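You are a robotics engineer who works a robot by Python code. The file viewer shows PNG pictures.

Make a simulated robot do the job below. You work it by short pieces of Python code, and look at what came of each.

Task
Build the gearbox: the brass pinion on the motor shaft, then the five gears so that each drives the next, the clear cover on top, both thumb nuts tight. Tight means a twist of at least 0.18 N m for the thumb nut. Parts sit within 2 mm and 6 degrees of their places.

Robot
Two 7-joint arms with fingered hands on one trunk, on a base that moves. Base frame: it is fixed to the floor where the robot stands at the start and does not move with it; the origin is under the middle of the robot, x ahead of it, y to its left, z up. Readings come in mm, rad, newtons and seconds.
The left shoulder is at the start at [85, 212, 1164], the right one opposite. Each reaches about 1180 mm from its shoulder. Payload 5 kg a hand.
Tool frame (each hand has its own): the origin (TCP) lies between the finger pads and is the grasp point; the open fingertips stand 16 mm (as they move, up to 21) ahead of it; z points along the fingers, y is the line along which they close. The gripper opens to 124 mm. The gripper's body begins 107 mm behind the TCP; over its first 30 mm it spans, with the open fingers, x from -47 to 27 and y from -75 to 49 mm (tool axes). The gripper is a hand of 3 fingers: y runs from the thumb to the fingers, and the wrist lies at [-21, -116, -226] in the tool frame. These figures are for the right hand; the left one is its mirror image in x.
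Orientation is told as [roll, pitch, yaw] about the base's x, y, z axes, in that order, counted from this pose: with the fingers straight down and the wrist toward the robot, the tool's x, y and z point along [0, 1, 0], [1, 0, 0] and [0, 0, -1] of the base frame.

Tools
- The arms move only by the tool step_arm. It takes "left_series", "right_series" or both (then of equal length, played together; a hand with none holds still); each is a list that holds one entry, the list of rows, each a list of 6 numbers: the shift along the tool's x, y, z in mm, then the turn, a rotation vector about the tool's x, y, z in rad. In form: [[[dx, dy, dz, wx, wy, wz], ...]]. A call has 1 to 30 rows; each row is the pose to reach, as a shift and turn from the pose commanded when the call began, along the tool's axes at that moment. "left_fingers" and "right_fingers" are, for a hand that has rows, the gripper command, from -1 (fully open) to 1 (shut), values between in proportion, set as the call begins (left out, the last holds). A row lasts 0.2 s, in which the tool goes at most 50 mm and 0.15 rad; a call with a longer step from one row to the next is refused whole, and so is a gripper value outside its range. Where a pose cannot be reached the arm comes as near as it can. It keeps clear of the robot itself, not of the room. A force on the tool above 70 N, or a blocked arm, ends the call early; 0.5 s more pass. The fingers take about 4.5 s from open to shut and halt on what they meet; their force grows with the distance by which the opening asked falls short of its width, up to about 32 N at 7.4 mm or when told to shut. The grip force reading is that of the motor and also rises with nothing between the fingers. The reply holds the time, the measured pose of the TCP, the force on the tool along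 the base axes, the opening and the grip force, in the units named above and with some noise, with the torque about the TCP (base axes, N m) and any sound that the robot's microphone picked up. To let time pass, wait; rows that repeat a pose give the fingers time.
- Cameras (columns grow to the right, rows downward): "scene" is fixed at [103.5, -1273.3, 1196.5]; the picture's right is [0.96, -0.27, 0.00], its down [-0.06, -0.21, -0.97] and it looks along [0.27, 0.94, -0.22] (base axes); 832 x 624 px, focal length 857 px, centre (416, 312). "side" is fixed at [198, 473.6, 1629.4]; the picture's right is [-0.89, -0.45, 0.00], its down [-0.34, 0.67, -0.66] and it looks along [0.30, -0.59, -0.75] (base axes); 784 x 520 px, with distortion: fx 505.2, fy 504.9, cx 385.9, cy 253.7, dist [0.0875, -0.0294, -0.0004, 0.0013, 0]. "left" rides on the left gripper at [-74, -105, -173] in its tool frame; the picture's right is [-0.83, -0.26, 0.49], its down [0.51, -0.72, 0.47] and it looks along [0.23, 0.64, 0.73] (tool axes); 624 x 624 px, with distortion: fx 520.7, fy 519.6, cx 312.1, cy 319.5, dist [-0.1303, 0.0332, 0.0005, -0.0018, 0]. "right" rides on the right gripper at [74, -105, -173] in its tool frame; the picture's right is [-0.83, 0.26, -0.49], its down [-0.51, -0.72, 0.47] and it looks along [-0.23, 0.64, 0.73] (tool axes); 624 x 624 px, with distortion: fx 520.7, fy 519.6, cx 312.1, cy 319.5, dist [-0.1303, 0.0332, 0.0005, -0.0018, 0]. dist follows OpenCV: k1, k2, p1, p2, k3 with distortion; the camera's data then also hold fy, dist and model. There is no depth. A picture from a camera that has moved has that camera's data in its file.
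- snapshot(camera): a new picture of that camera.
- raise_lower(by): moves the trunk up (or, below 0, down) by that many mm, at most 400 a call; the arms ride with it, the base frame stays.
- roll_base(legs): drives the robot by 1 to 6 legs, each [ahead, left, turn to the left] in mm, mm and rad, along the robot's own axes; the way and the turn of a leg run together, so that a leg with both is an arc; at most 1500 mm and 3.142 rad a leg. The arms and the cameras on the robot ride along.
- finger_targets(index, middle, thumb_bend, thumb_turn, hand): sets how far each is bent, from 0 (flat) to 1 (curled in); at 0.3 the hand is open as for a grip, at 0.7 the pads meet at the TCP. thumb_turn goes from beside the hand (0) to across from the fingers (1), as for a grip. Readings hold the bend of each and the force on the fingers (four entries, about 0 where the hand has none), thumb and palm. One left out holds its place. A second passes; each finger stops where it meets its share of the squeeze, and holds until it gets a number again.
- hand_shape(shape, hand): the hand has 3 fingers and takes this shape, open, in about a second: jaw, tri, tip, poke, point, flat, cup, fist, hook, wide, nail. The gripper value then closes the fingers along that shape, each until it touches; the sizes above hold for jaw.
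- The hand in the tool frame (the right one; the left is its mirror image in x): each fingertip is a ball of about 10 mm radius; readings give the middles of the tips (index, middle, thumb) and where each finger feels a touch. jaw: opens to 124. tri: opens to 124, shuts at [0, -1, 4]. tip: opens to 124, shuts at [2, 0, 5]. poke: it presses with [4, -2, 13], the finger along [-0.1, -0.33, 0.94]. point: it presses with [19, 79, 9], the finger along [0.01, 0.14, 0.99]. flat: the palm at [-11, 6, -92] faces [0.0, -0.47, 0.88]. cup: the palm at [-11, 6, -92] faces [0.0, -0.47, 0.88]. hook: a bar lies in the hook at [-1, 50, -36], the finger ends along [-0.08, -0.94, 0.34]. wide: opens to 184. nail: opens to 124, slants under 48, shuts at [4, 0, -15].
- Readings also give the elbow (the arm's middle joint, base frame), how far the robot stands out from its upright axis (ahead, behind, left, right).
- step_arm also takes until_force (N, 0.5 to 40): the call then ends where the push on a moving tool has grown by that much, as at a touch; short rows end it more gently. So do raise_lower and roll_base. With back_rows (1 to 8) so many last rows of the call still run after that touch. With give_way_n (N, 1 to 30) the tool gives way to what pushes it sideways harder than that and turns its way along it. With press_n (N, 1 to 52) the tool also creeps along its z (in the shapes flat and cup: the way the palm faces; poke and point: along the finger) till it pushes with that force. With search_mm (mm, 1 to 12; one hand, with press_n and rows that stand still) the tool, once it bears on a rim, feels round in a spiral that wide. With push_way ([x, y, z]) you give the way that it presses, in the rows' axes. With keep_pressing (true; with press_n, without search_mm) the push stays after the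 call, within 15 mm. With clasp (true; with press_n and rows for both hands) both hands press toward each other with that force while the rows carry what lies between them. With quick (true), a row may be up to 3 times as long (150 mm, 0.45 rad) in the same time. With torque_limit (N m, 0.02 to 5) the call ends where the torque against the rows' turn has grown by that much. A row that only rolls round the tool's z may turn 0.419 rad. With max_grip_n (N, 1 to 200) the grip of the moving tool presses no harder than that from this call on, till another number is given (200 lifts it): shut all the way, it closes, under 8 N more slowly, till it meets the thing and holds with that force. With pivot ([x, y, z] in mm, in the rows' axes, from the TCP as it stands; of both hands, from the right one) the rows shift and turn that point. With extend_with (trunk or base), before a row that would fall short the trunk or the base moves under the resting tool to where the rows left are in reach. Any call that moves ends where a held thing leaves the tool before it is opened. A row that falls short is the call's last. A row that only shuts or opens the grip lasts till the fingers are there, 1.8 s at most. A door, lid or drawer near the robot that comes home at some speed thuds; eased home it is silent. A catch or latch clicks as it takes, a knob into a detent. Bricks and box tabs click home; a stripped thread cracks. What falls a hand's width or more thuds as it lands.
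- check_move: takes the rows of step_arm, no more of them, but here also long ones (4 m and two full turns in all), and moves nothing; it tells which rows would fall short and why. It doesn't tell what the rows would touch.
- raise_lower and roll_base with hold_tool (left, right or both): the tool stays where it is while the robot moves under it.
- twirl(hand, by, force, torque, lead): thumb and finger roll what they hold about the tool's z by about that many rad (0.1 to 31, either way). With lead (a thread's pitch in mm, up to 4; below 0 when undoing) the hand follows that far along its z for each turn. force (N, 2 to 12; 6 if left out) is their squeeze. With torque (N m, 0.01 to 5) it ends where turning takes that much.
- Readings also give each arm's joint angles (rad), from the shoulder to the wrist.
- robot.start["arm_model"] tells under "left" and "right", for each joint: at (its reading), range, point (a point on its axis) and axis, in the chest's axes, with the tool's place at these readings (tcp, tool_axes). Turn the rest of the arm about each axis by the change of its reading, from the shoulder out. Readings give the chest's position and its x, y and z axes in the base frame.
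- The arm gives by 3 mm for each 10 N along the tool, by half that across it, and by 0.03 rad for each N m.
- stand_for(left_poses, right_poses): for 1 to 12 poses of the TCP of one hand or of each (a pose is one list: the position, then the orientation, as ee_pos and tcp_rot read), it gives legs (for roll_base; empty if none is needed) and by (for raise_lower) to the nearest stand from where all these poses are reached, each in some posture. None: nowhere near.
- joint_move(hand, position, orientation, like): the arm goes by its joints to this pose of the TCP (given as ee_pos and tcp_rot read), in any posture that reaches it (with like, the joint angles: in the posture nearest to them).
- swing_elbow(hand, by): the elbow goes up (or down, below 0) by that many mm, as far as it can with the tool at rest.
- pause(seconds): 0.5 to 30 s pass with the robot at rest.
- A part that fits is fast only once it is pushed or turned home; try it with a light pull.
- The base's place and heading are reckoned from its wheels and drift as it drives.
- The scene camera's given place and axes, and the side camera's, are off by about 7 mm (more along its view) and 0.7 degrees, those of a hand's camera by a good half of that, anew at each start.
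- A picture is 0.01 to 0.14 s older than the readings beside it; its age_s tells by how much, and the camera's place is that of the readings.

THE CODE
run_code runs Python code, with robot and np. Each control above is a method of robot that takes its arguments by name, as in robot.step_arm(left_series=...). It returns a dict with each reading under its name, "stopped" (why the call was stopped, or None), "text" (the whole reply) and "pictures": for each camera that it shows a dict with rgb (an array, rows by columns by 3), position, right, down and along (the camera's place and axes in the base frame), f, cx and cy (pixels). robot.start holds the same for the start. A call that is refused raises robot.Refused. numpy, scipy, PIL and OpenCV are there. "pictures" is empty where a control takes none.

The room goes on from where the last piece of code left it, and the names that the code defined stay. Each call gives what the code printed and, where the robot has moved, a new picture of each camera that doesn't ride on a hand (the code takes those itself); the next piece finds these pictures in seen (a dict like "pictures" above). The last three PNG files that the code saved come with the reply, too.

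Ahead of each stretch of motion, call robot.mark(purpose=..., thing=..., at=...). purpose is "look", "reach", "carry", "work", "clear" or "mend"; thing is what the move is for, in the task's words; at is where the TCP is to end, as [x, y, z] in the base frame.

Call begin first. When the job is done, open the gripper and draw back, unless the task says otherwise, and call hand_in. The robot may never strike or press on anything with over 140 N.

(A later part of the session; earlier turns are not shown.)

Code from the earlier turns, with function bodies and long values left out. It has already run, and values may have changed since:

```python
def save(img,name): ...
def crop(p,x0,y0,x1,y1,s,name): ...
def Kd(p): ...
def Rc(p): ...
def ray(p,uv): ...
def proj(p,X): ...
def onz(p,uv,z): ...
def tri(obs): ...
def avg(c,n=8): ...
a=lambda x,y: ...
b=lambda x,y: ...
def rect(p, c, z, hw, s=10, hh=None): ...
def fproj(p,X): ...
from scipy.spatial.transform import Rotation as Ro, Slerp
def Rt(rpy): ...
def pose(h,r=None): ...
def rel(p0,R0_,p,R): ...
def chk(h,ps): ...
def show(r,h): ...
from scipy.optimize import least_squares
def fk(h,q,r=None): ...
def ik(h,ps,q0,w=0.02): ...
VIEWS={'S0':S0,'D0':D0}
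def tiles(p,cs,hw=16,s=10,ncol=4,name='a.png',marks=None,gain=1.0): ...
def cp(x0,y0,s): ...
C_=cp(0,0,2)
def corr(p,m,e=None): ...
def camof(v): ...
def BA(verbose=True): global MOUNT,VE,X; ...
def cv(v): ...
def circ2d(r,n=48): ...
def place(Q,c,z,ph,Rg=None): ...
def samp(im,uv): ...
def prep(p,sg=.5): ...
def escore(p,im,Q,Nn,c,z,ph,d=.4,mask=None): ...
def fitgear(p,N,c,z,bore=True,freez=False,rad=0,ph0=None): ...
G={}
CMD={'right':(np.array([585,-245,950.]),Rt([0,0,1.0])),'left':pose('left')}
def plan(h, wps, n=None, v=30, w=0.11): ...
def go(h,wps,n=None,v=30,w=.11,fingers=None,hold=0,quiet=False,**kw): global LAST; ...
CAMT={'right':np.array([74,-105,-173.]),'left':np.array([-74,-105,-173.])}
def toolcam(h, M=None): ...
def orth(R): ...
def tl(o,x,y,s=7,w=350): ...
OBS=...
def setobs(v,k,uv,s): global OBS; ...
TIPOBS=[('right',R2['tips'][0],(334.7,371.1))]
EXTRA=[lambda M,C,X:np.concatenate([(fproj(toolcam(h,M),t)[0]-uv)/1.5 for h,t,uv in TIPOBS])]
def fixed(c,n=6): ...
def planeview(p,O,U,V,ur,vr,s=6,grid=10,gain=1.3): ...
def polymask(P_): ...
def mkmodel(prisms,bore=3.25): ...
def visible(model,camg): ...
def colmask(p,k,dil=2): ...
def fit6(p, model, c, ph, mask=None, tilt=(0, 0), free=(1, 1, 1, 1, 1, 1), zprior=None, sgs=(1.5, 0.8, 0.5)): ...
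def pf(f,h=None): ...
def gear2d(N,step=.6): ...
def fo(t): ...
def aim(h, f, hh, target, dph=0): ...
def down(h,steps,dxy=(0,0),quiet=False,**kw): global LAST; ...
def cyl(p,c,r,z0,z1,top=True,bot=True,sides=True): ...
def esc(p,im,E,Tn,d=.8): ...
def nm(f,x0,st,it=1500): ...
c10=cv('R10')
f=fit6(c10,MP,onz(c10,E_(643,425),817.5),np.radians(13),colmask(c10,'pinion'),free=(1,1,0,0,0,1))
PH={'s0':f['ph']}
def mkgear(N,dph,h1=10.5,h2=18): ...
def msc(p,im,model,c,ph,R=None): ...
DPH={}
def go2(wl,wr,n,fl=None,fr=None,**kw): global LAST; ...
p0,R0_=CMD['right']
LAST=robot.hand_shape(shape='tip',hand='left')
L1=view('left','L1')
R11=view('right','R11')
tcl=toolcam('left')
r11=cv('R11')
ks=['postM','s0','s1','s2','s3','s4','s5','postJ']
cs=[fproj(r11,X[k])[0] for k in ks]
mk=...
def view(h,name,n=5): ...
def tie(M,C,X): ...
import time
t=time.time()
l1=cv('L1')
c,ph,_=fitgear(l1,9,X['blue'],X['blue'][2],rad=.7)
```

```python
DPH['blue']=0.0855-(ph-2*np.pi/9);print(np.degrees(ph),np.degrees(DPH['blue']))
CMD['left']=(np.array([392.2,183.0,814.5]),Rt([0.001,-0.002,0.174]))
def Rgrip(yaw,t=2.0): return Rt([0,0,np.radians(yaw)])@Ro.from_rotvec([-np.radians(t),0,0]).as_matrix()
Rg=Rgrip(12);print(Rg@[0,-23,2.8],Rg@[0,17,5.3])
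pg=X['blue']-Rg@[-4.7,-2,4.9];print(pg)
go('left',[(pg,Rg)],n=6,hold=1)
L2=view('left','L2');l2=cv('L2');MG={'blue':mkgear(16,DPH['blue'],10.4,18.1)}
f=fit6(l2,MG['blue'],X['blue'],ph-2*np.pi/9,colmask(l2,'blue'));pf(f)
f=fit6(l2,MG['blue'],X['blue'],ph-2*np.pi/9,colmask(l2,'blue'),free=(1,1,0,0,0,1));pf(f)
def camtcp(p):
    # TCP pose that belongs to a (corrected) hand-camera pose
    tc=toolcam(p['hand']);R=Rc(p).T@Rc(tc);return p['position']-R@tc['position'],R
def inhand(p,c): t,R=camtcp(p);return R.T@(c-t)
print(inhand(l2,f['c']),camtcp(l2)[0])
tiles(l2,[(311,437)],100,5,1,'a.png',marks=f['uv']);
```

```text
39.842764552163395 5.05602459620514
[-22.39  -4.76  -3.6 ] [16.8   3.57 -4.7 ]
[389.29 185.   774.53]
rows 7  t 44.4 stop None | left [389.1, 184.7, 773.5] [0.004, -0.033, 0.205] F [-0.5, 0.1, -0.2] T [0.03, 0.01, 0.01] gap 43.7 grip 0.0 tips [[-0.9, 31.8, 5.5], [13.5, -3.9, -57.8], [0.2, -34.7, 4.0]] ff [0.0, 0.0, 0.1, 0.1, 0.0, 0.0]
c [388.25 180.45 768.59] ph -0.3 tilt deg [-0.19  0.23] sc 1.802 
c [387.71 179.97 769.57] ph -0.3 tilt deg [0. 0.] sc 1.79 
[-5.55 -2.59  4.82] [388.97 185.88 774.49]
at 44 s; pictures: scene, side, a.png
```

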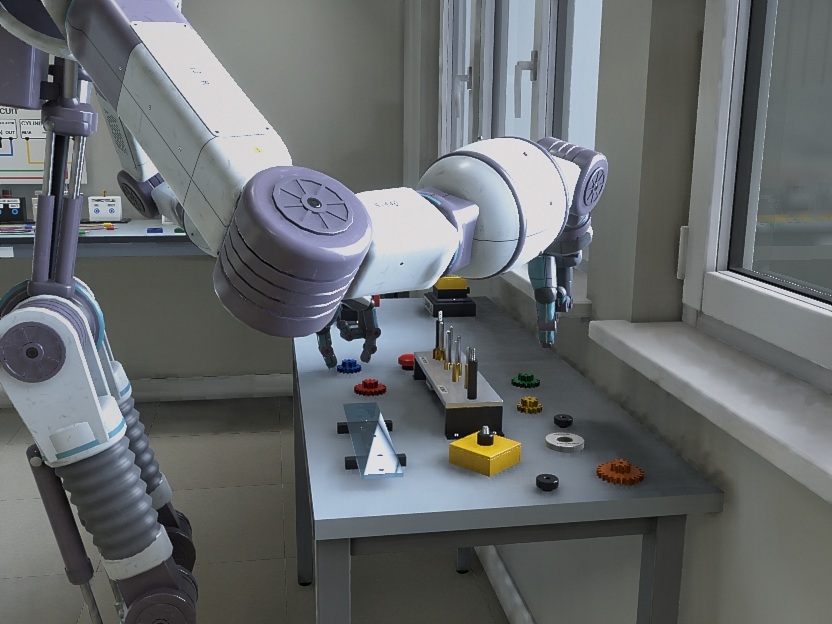

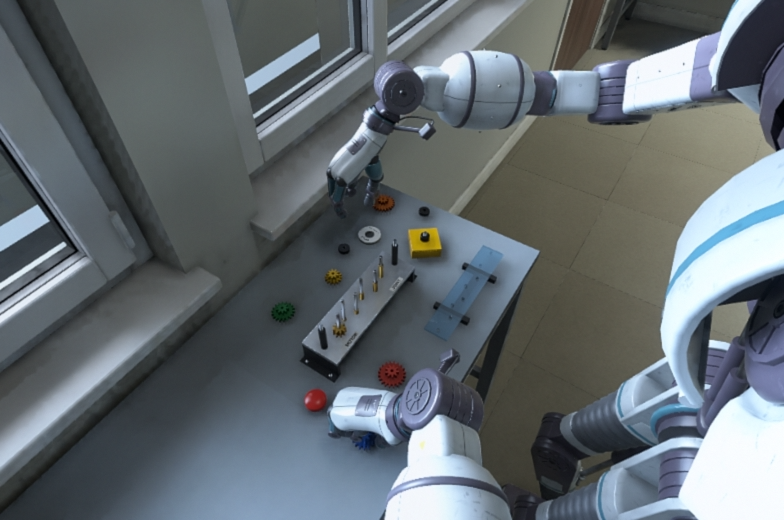

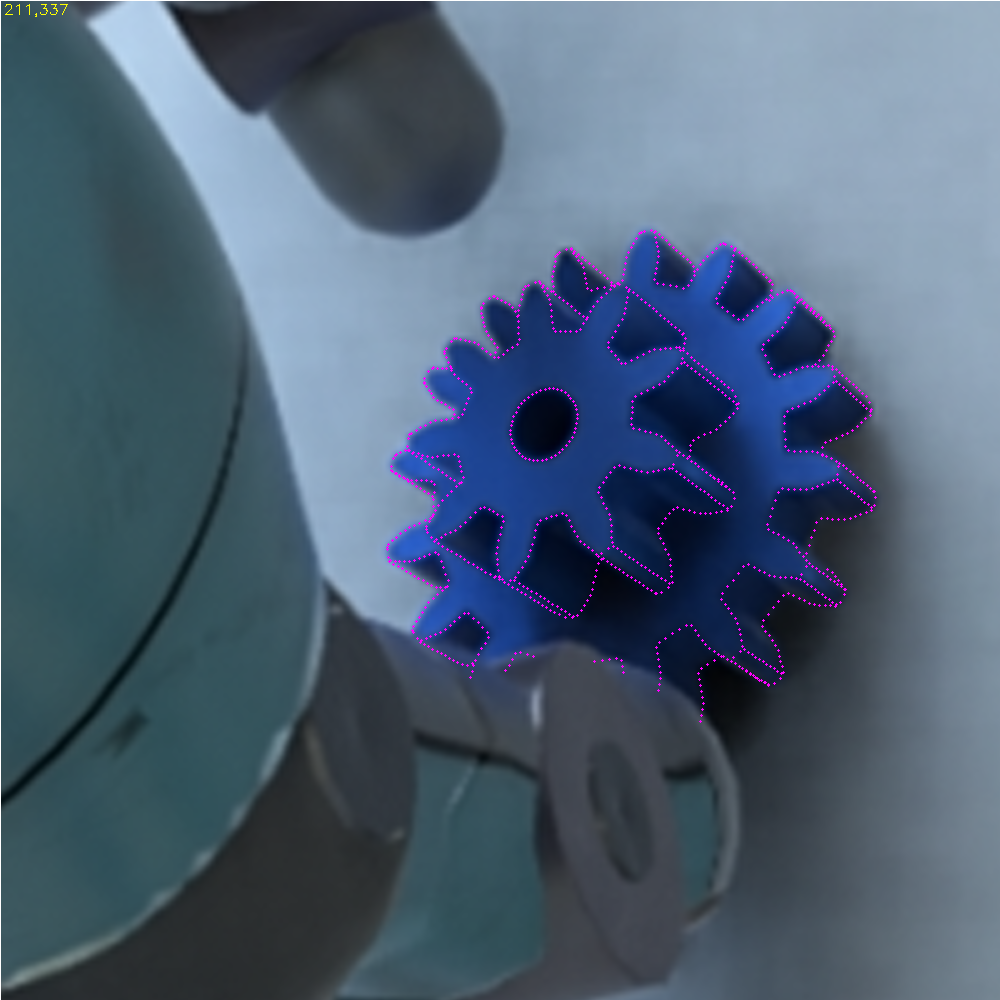

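```python
setobs('L2','blue',fproj(l2,f['c'])[0],.2)
down('left',[0.1,0,0,0,0,0],fingers=1,max_grip_n=14);print(LAST.get('left_touch'))
L3=view('left','L3');l3=cv('L3')
f=fit6(l3,MG['blue'],X['blue'],f['ph'],colmask(l3,'blue'));pf(f);print(inhand(l3,f['c']))
tiles(l3,[(311,437)],100,5,1,'a.png',marks=f['uv']);
```

```text
t 47.0 stop None | left [389.0, 186.8, 775.2] [0.004, -0.033, 0.205] F [0.4, -0.9, 0.7] T [-0.01, -0.01, -0.01] gap 17.9 grip 14.0 tips [[-1.8, 17.7, 5.4], [11.8, -3.2, -71.2], [0.0, -20.4, 3.0]] ff [11.9, 0.0, 0.0, 0.0, 11.4, 0.0]
 mean [0.24, -0.12, 0.69] []
[[-1.5, 11.2, 7.4], None, [0.1, -12.9, 4.8]]
c [389.2  180.88 768.6 ] ph -2.2 tilt deg [-0.12  0.82] sc 1.689 
[-4.9  -1.16  6.36]
at 47 s; pictures: scene, side, a.png
```

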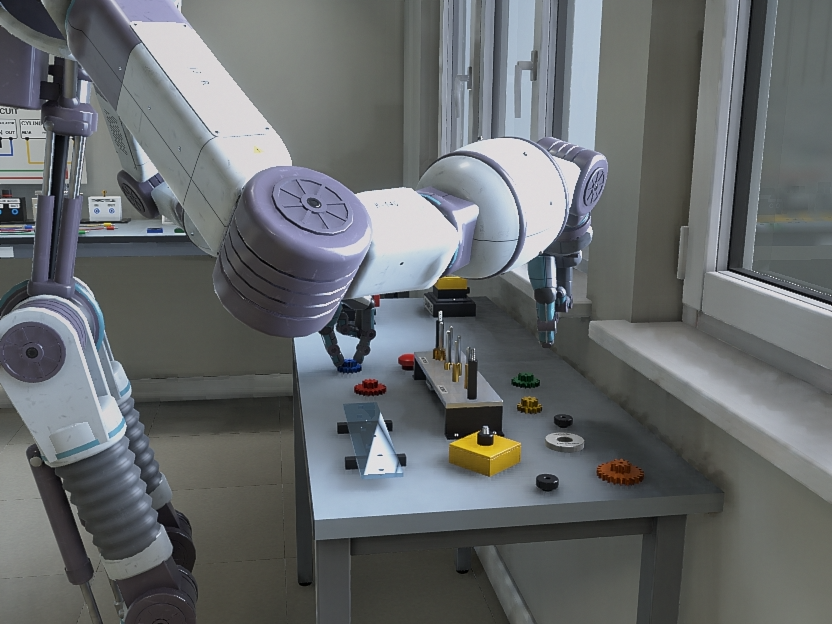

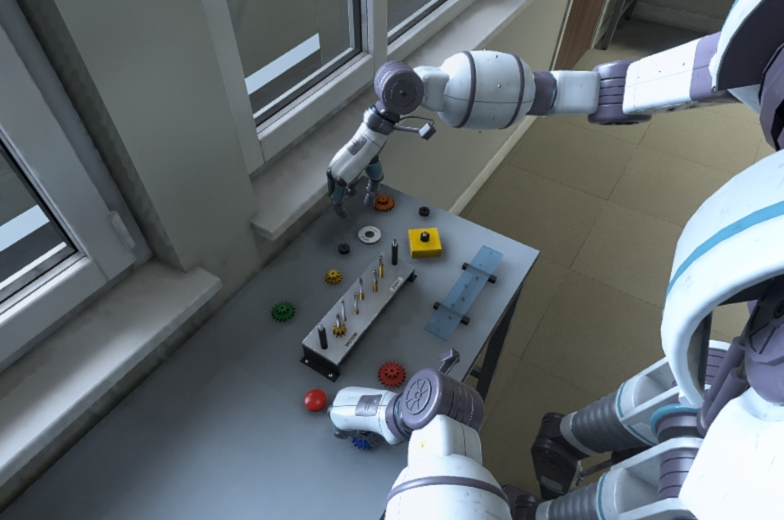

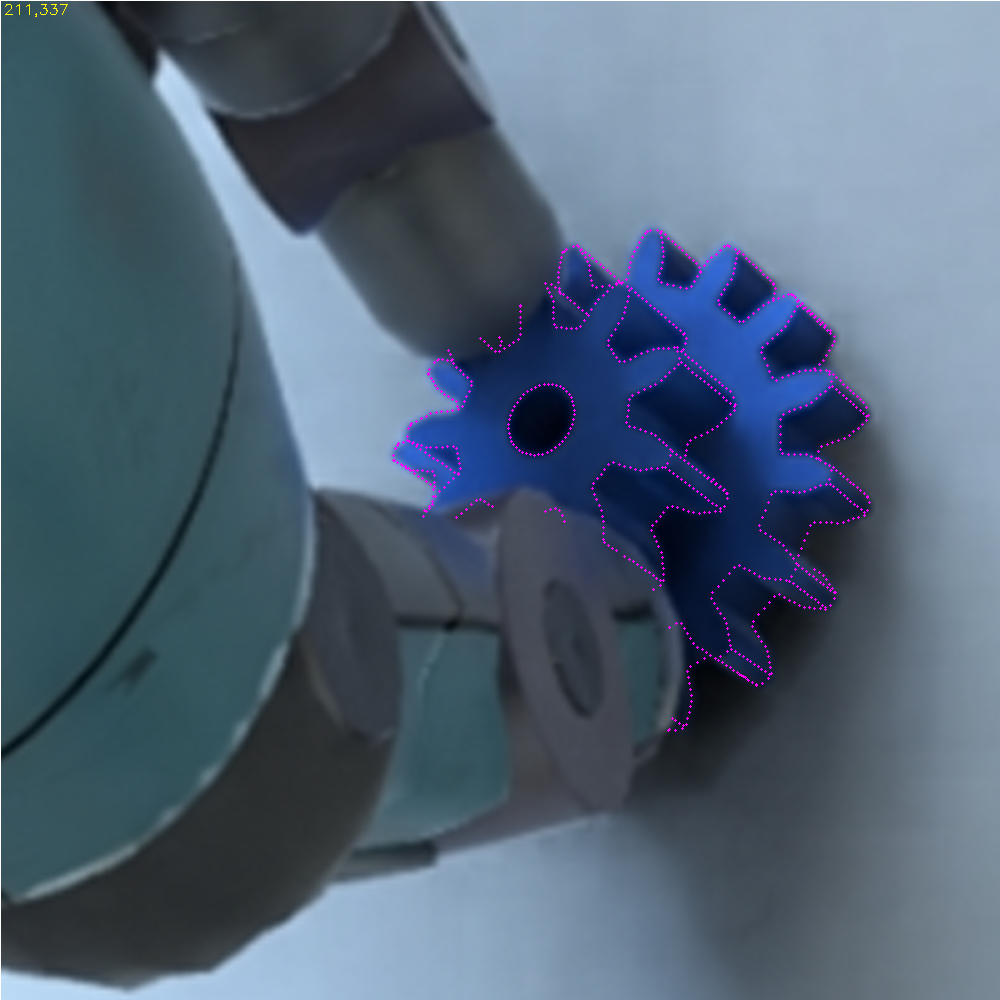

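```python
PH['s0']=np.radians(12.6)
def wrap(a,p): return (a+p/2)%p-p/2
def meshturn(i,phL,N):
    d=X['s%d'%i]-X['s%d'%(i-1)];th=np.arctan2(d[1],d[0]);a_=wrap(PH['s%d'%(i-1)]-th,2*np.pi/9)
    return wrap(th+np.pi-a_*9/N+np.pi/N-phL,2*np.pi/N)
dp=meshturn(1,f['ph']+DPH['blue'],16);print(np.degrees(dp))
p,R=aim('left',f,18.1,X['s1']+[0,0,12],dp);print(p)
robot.mark(purpose='carry',thing='blue gear',at=[float(p[0]),float(p[1]),826])
p0,R0_=CMD['left']
go('left',[(p0+[0,0,30],R0_),((415,140,885),None),((485,55,918),None),(p,R)],v=28)
L4=view('left','L4');l4=cv('L4')
f=fit6(l4,MG['blue'],X['s1']+[0,0,30],f['ph']+dp,colmask(l4,'blue'));pf(f,18.1);print(inhand(l4,f['c']))
crop(L4,0,0,624,624,2,'a.png');tiles(l4,[(311,437)],100,5,1,'b.png',marks=f['uv'])
ks=['s2','s3','s4','s5'];cs=[fproj(l4,X[k])[0] for k in ks];tiles(l4,cs,16,10,4,'c.png',marks=cs);
```

```text
-5.152577428742444
[524.24  14.85 900.87]
rows 17  t 48.2 stop stopped in row 4 (left hand): the held thing left the tool; the commanded pose is now the measured one | left [387.7, 183.6, 813.7] [0.002, -0.034, 0.203] F [0.6, -0.4, 0.5] T [0.02, 0.02, 0.0] gap 5.6 grip 0.0 tips [[-3.1, 11.3, 5.3], [12.3, -4.0, -57.7], [-0.8, -13.7, 2.8]] ff [0.1, 0.0, 0.0, 0.0, 0.0, 0.1]
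code19:41: RuntimeWarning: divide by zero encountered in log
  return -np.log(g)+(0 if zprior is None else .002*((cc[2]-zprior[0])/zprior[1])**2)
scipy/optimize/_optimize.py:869: RuntimeWarning: invalid value encountered in subtract
  np.max(np.abs(fsim[0] - fsim[1:])) <= fatol):
c [523.86  10.75 894.92] ph -7.4 tilt deg [0. 0.] sc 0.0 ('bottom', array([523.86,  10.75, 876.82]))
[-197.89   98.35  -77.24]
at 48 s; pictures: scene, side, a.png, b.png, c.png
```

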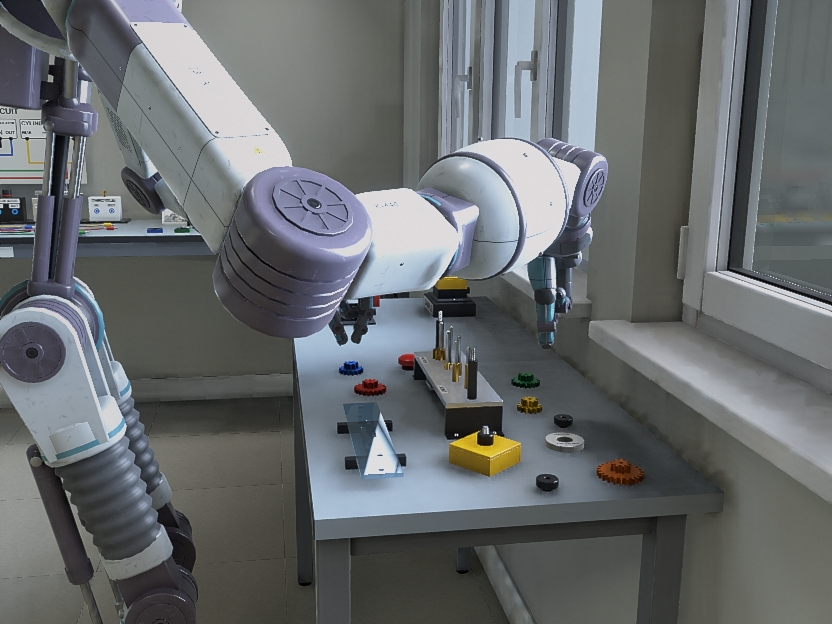

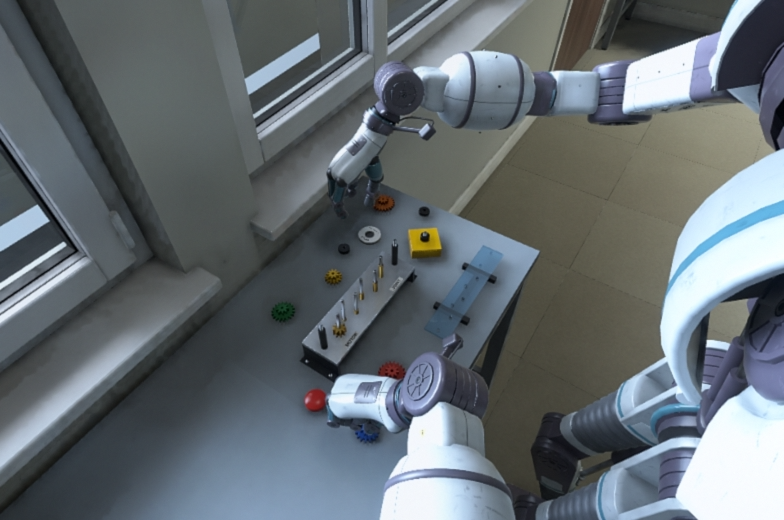

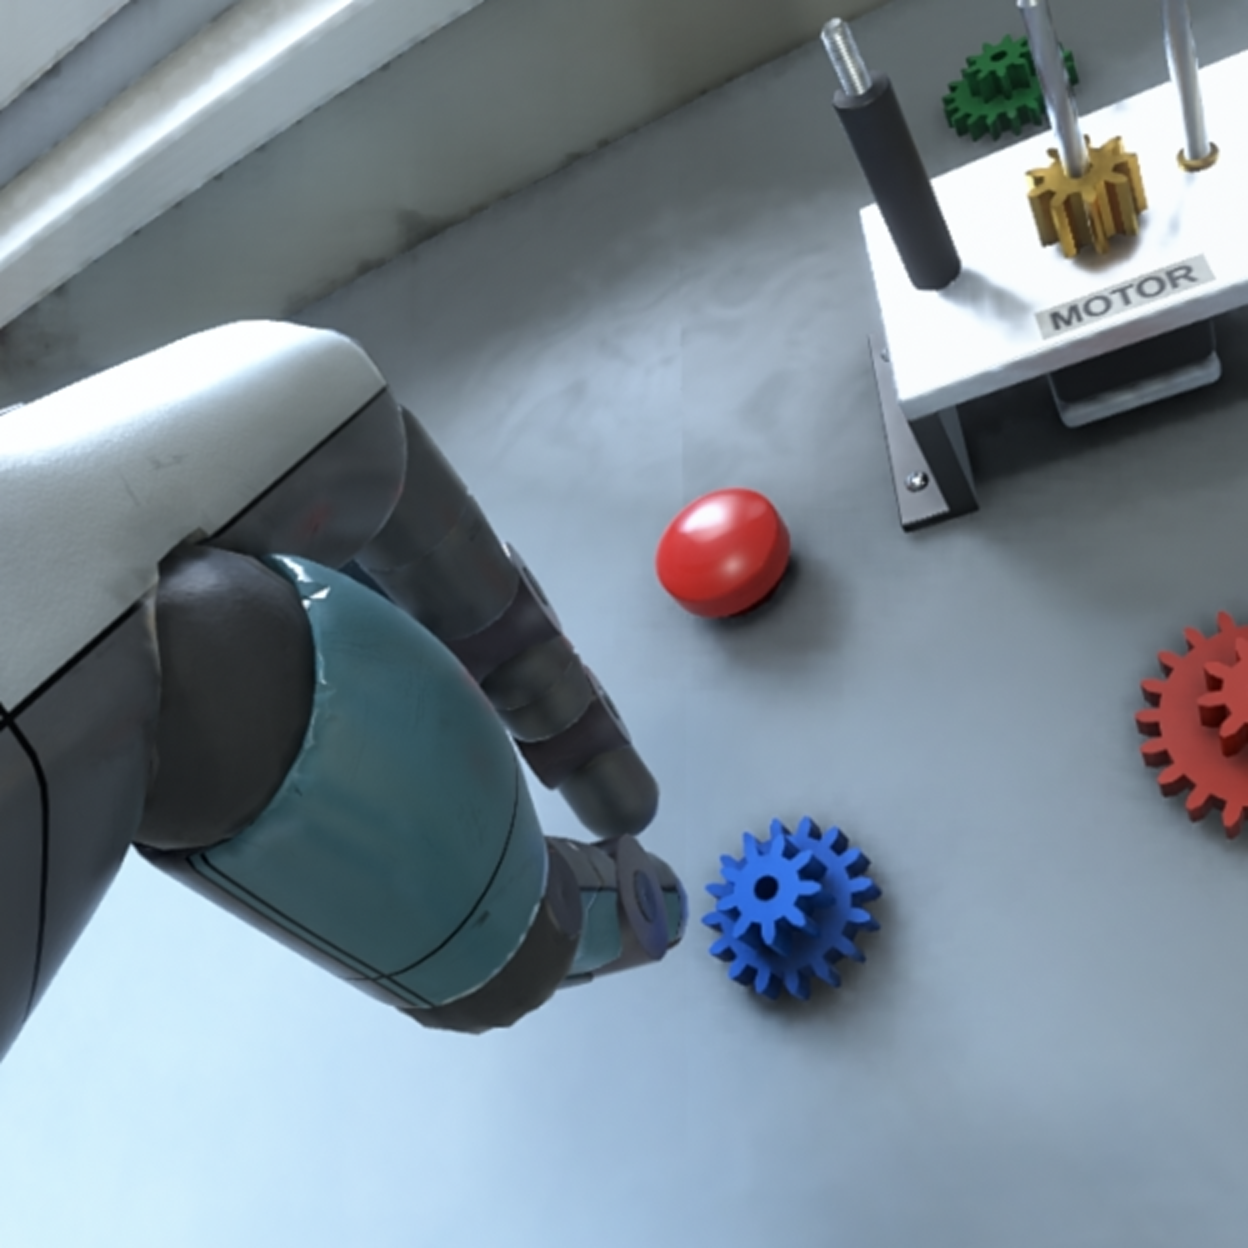

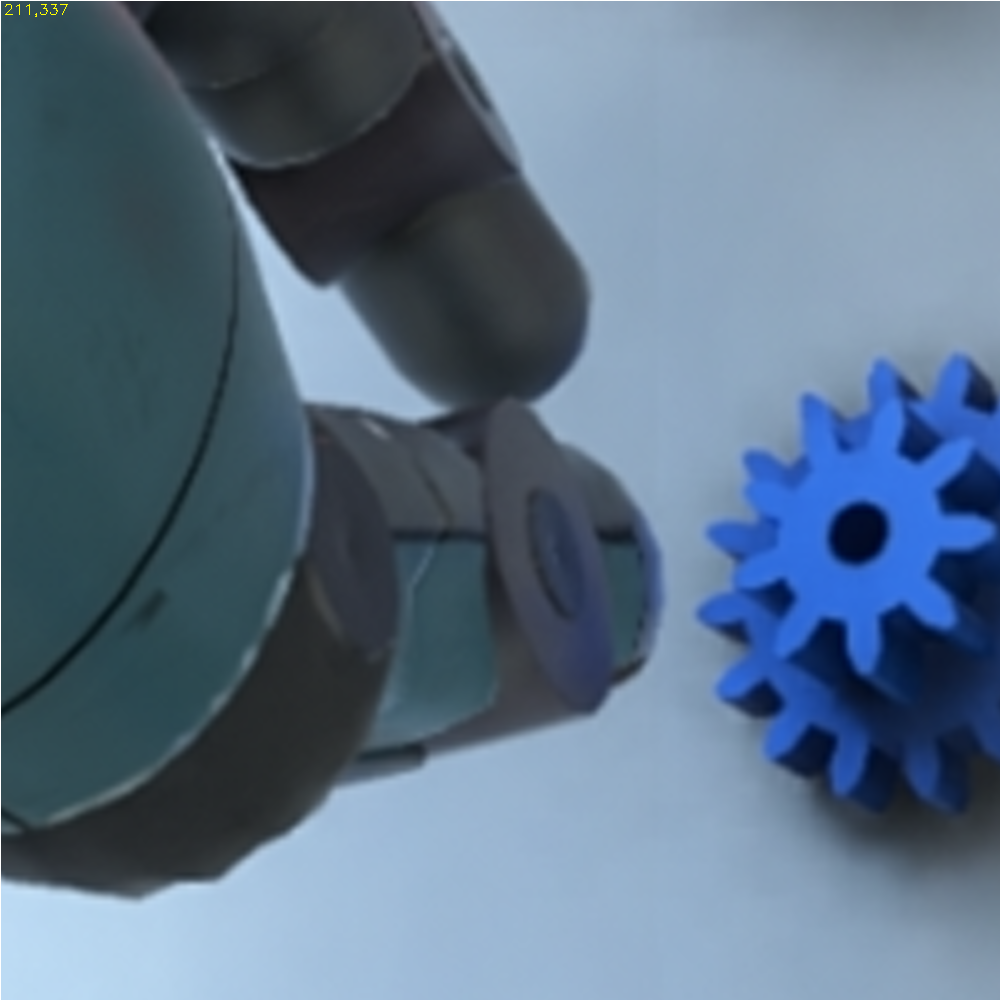

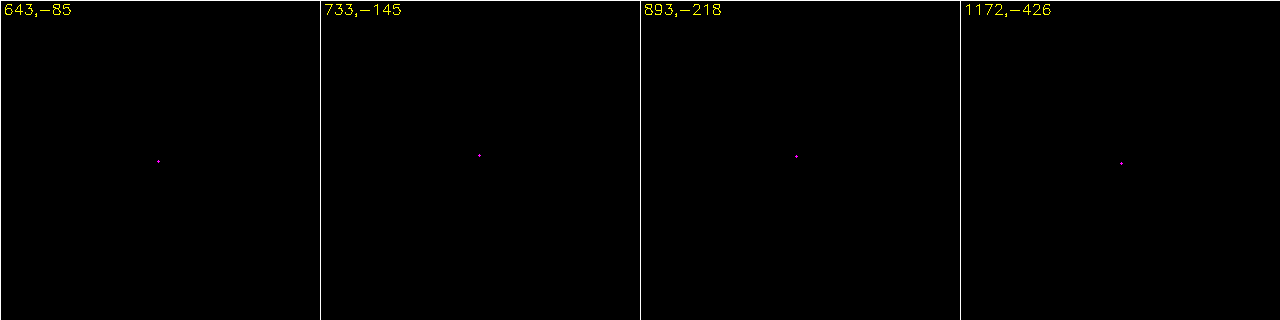

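```python
for k,kk,z in [('green','green',769.5),('s0','g0',818.4)]:
    c,ph,sc=fitgear(l4,9,X[k],z,rad=2.8,bore=k!='s0');setobs('L4',kk,fproj(l4,c)[0],.25);print(c,np.degrees(ph))
setobs('L4','postM',C_(833,27),.7)
def locate(v):
    # refine only this view's pose from its observations
    ob=[o for o in OBS if o[0]==v and o[1] in X]
    def f(e):
        p=corr(VIEWS[v],MOUNT[camof(v)],e*[1,1,1,.01,.01,.01])
        return np.r_[np.concatenate([(fproj(p,X[k])[0]-uv)/s for _,k,uv,s in ob]),e/[.7,.7,.7,.2,.2,.2]]
    s=least_squares(f,np.zeros(6));VE[v]=s.x*[1,1,1,.01,.01,.01];print('locate',v,s.x,'res',s.fun[:-6]);return cv(v)
l4=locate('L4')
c,ph,sc=fitgear(l4,9,onz(l4,C_(766,887),769.5),769.5,rad=.7);print(c,np.degrees(ph))
cL,phL,_=fitgear(l4,16,c,759.1,bore=False);print(cL,np.degrees(phL))
fb=fit6(l4,MG['blue'],c,ph-2*np.pi/9,colmask(l4,'blue'));pf(fb)
print(camtcp(l4)[0],L4['tcp'])
```

```text
[664.51  26.8  769.5 ] 6.8318988037781825
[516.39  41.96 818.4 ] 12.354064305832921
locate L4 [-0.37 -0.58  0.55  0.1  -0.04 -0.06] res [-0.27  0.05  0.38  0.63 -0.36 -1.89]
[389.34 167.62 769.5 ] 14.065940794998172
[389.31 167.6  759.1 ] 19.19543146351844
c [389.64 167.57 769.1 ] ph -30.4 tilt deg [0.59 0.6 ] sc 1.722 
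[389.58 184.45 814.9 ] [387.7 183.6 813.7]
at 48 s; pictures: none, as the robot has not moved
```

```python
XB=c.copy();phB=ph
CMD['left']=(np.array([389.3,184.3,814.6]),Rt([0.003,-0.034,0.204]))
Rg=Rgrip(np.degrees(phB)+13.5,3);pg=XB-Rg@[-4.5,-1.4,4.0];print(pg)
robot.mark(purpose='mend',thing='blue gear',at=[float(x) for x in pg])
go('left',[(pg+[0,0,22],Rg),(pg+[0,0,9],Rg)],n=7,fingers=0.545)
L5=view('left','L5');l5=cv('L5')
f=fit6(l5,MG['blue'],XB,phB,colmask(l5,'blue'));pf(f);ih=inhand(l5,f['c']);print(ih)
tiles(l5,[(311,437)],100,5,1,'a.png',marks=f['uv']);
```

```text
[388.31 172.16 773.57]
rows 7  t 50.1 stop None | left [388.0, 171.1, 781.6] [-0.002, -0.05, 0.483] F [0.7, -0.5, 0.0] T [-0.06, -0.04, -0.01] gap 26.6 grip 0.0 tips [[-1.7, 22.7, 4.2], [12.3, -4.0, -57.7], [-0.4, -24.9, 4.5]] ff [0.1, 0.0, 0.0, 0.0, 0.0, 0.1]
c [388.27 167.74 768.08] ph 14.3 tilt deg [-0.16  0.41] sc 1.894 
[-3.83 -1.68 13.64]
at 50 s; pictures: scene, side, a.png
```

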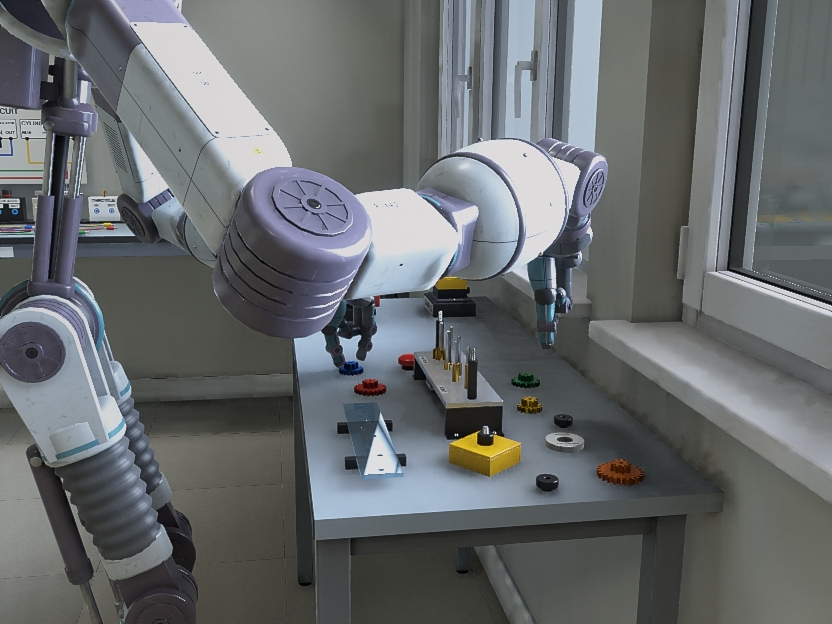

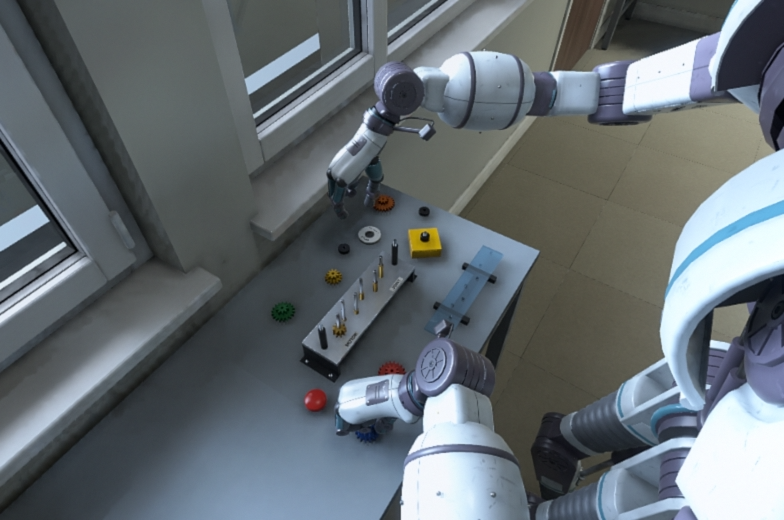

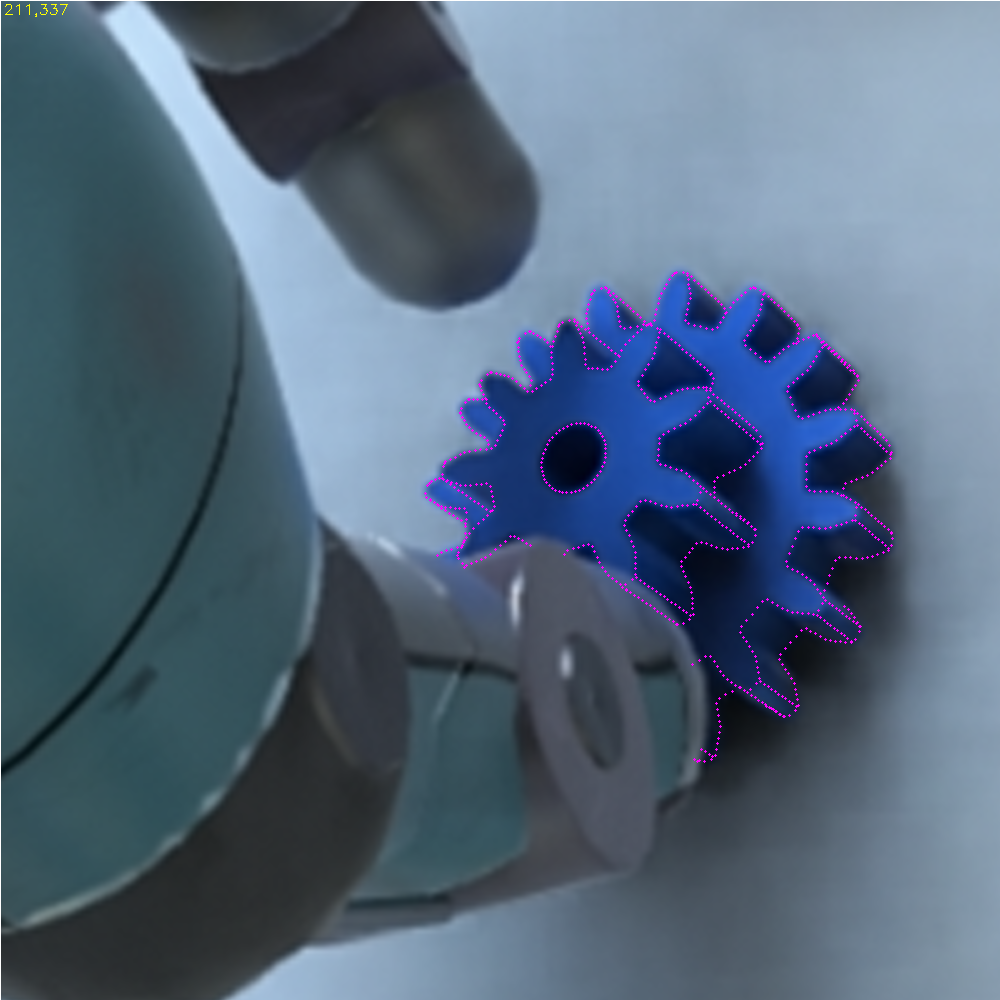

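```python
Rg=Rgrip(np.degrees(phB)+13.5,1.7)
def touchdown(h,p,R,fast,slow,f=2,step=.5):
    # go to p (R) in 'fast' rows, then creep down up to 'slow' mm until a touch
    global LAST
    p0,R0_=CMD[h];sl=Slerp([0,1],Ro.from_matrix([R0_,R]))
    rows=[rel(p0,R0_,p0+(p-p0)*t,sl(t).as_matrix()) for t in np.arange(1,fast+1)/fast]
    zs=np.arange(step,slow+.01,step);rows+=[rel(p0,R0_,p-[0,0,z],R) for z in zs]
    LAST=robot.step_arm(**{h+'_series':[rows]},until_force=f)
    CMD[h]=(np.r_[p[:2],pose(h)[0][2]] if LAST['stopped'] else p-[0,0,zs[-1]],R);show(LAST,h);print(LAST.get(h+'_touch'))
touchdown('left',CMD['left'][0]+Rg@[.3,-1,0]+[0,0,-7],Rg,3,6,f=2.5)
L6=view('left','L6');l6=cv('L6')
f=fit6(l6,MG['blue'],XB,phB,colmask(l6,'blue'));pf(f);ih=inhand(l6,f['c']);print(ih)
tiles(l6,[(311,437)],100,5,1,'a.png');
```

```text
t 53.5 stop stopped in row 14 (left hand): the force on the tool changed by as much as was asked; the commanded pose now lies on the row's line, as far along as the tool got | left [388.0, 170.8, 770.7] [-0.003, -0.029, 0.484] F [-1.0, -0.1, 1.7] T [-0.01, 0.02, 0.01] gap 28.0 grip 0.1 tips [[-1.3, 23.5, 5.0], [12.3, -4.0, -57.7], [-0.4, -24.9, 4.5]] ff [0.2, 0.1, 0.1, 0.0, 1.2, 0.0]
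[None, None, [-0.2, -22.8, 13.1]]
c [388.63 168.35 767.91] ph 14.4 tilt deg [-0.41  0.06] sc 1.939 
[-4.44  0.19  3.6 ]
at 54 s; pictures: scene, side, a.png
```

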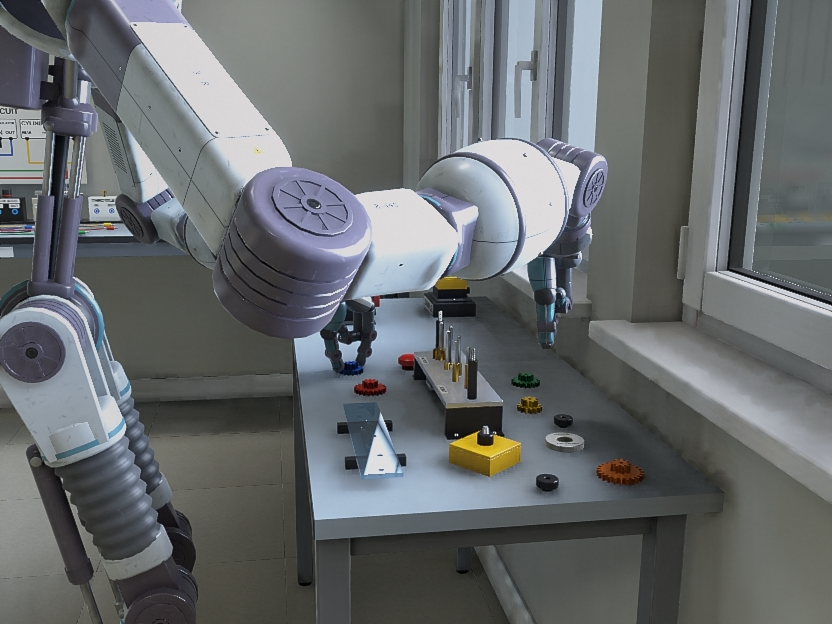

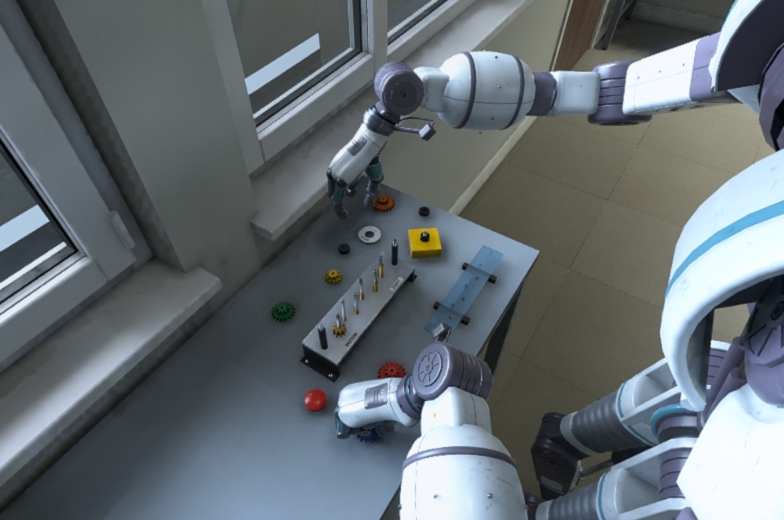

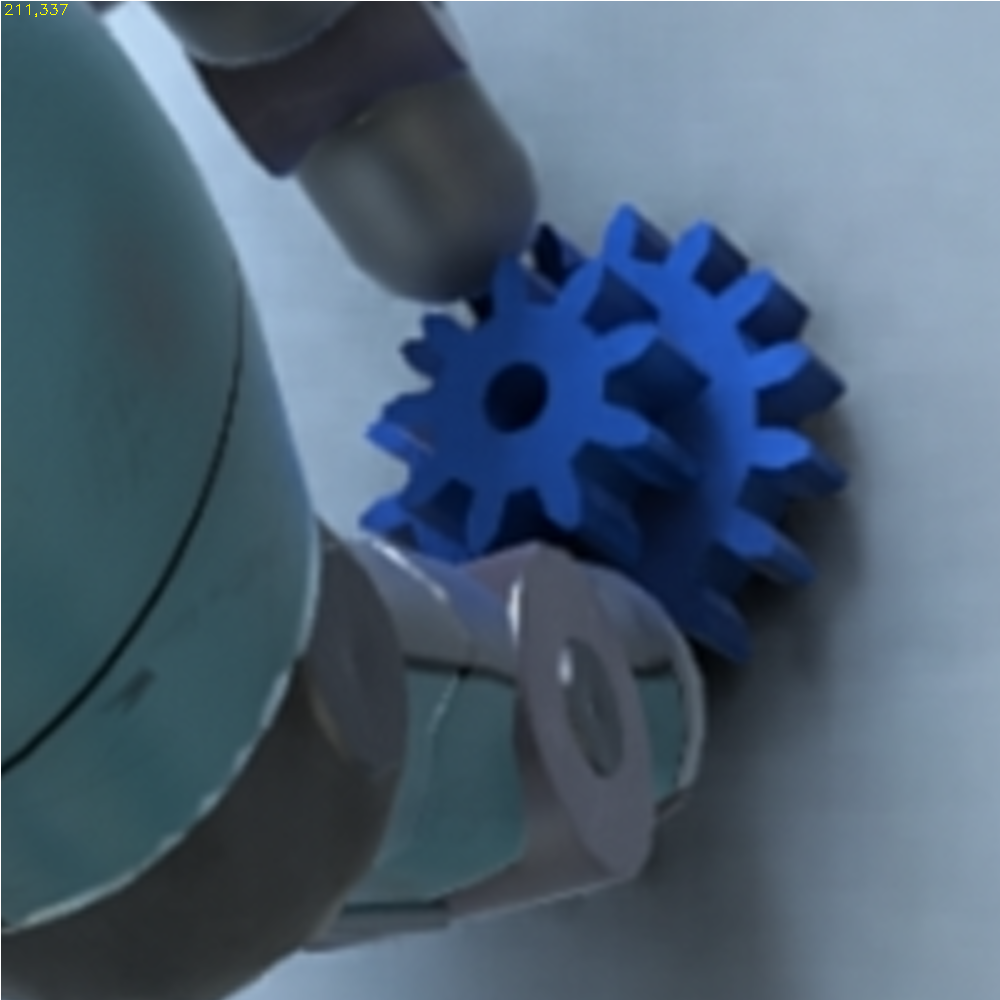

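```python
down('left',[0]*6,fingers=1,max_grip_n=8,press_n=2);print(LAST.get('left_touch'))
L7=view('left','L7');l7=cv('L7')
f=fit6(l7,MG['blue'],XB,phB,colmask(l7,'blue'));pf(f);ih=inhand(l7,f['c']);print(ih)
tiles(l7,[(311,437)],100,5,1,'a.png');
```

```text
t 55.8 stop None | left [387.9, 171.5, 772.7] [-0.003, -0.029, 0.484] F [-0.2, 0.1, 1.0] T [0.02, 0.0, 0.01] gap 16.1 grip 8.1 tips [[-2.3, 19.9, 5.6], [12.3, -3.9, -71.5], [0.4, -19.9, 4.0]] ff [8.6, 0.0, 0.0, 0.1, 9.7, 0.1]
 mean [-0.21, 0.07, 1.95] []
[[-0.7, 16.5, 11.7], None, [0.0, -13.6, 5.3]]
c [389.72 168.07 766.15] ph 15.0 tilt deg [-0.17  0.28] sc 1.791 
[-4.74 -0.12  4.81]
at 56 s; pictures: scene, side, a.png
```

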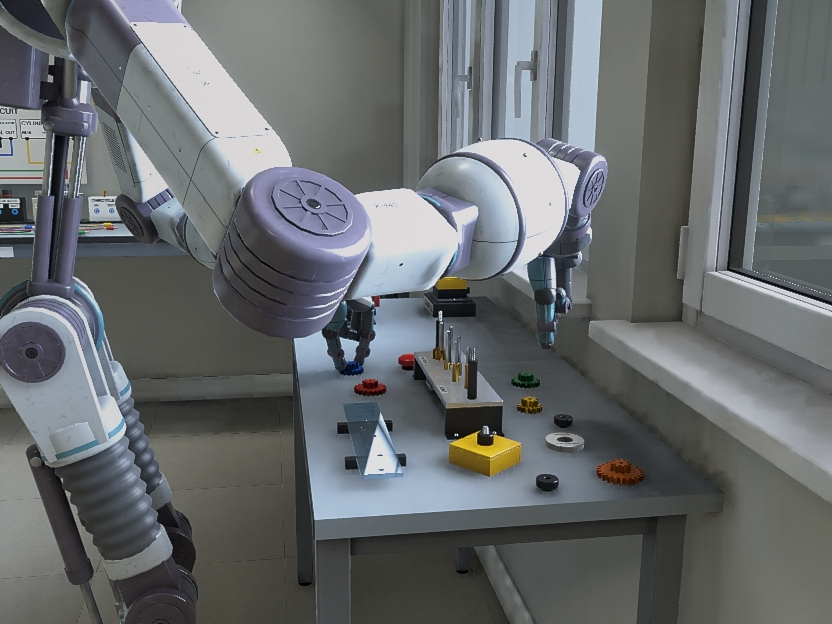

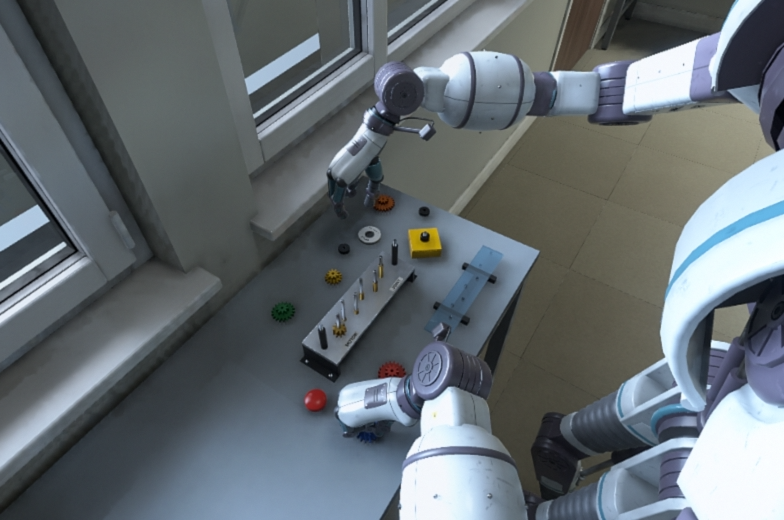

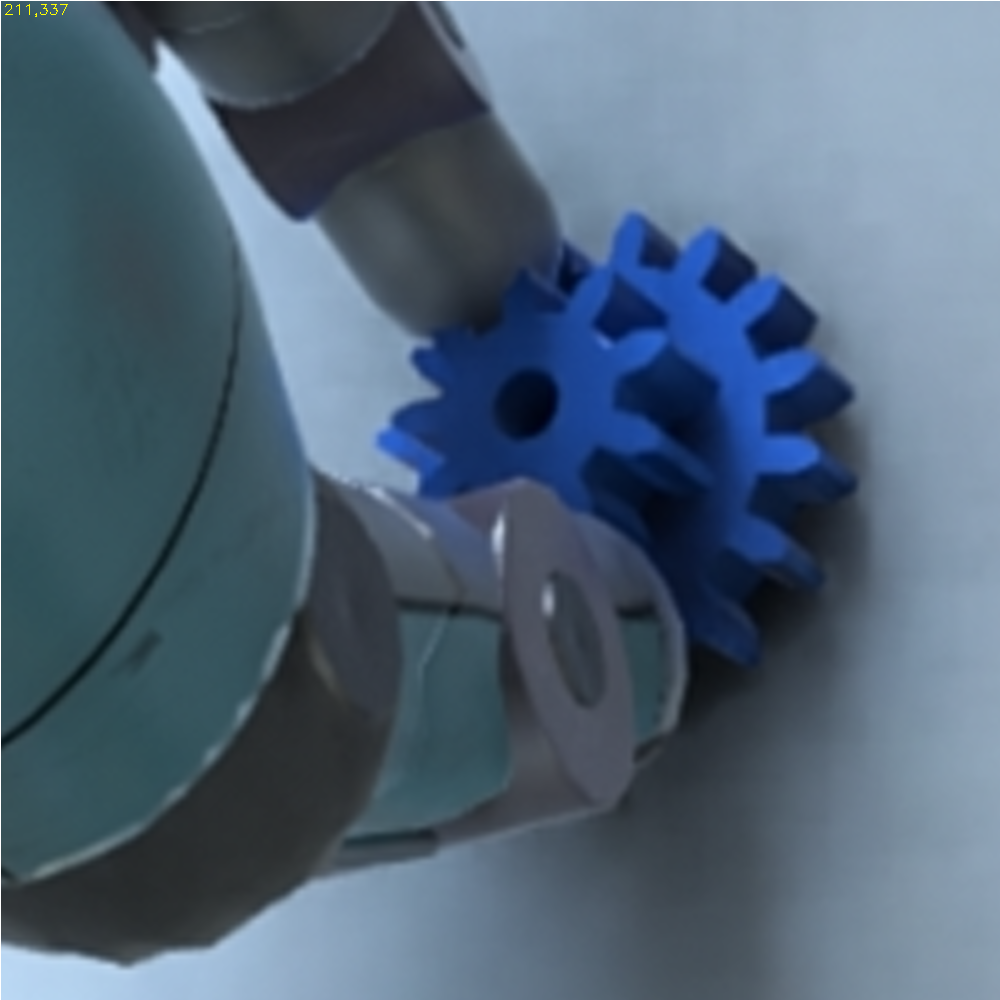

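```python
robot.mark(purpose='carry',thing='blue gear',at=[524,15,826])
CMD['left']=(np.array([388.0,171.4,771.2]),CMD['left'][1])
down('left',[-.7,-1,-2,-3,-4]);print(LAST.get('left_touch'))
L8=view('left','L8');l8=cv('L8')
f=fit6(l8,MG['blue'],XB+[0,0,9],phB,colmask(l8,'blue'));pf(f);ih=inhand(l8,f['c']);print(ih)
tiles(l8,[(311,437)],100,5,1,'a.png',marks=f['uv']);
```

```text
t 57.2 stop None | left [387.0, 171.5, 782.5] [-0.003, -0.03, 0.484] F [-0.5, -0.6, 0.8] T [0.0, -0.04, 0.01] gap 16.0 grip 8.2 tips [[-2.3, 19.9, 5.6], [12.3, -3.9, -71.5], [0.4, -19.9, 4.0]] ff [8.6, 0.0, 0.1, 0.0, 9.5, 0.1]
 mean None []
[[-1.7, 17.3, 12.1], None, [0.0, -12.9, 6.7]]
c [390.9  169.8  777.76] ph 14.9 tilt deg [-0.2  -0.02] sc 1.775 
[-4.65 -0.11  5.01]
at 57 s; pictures: scene, side, a.png
```

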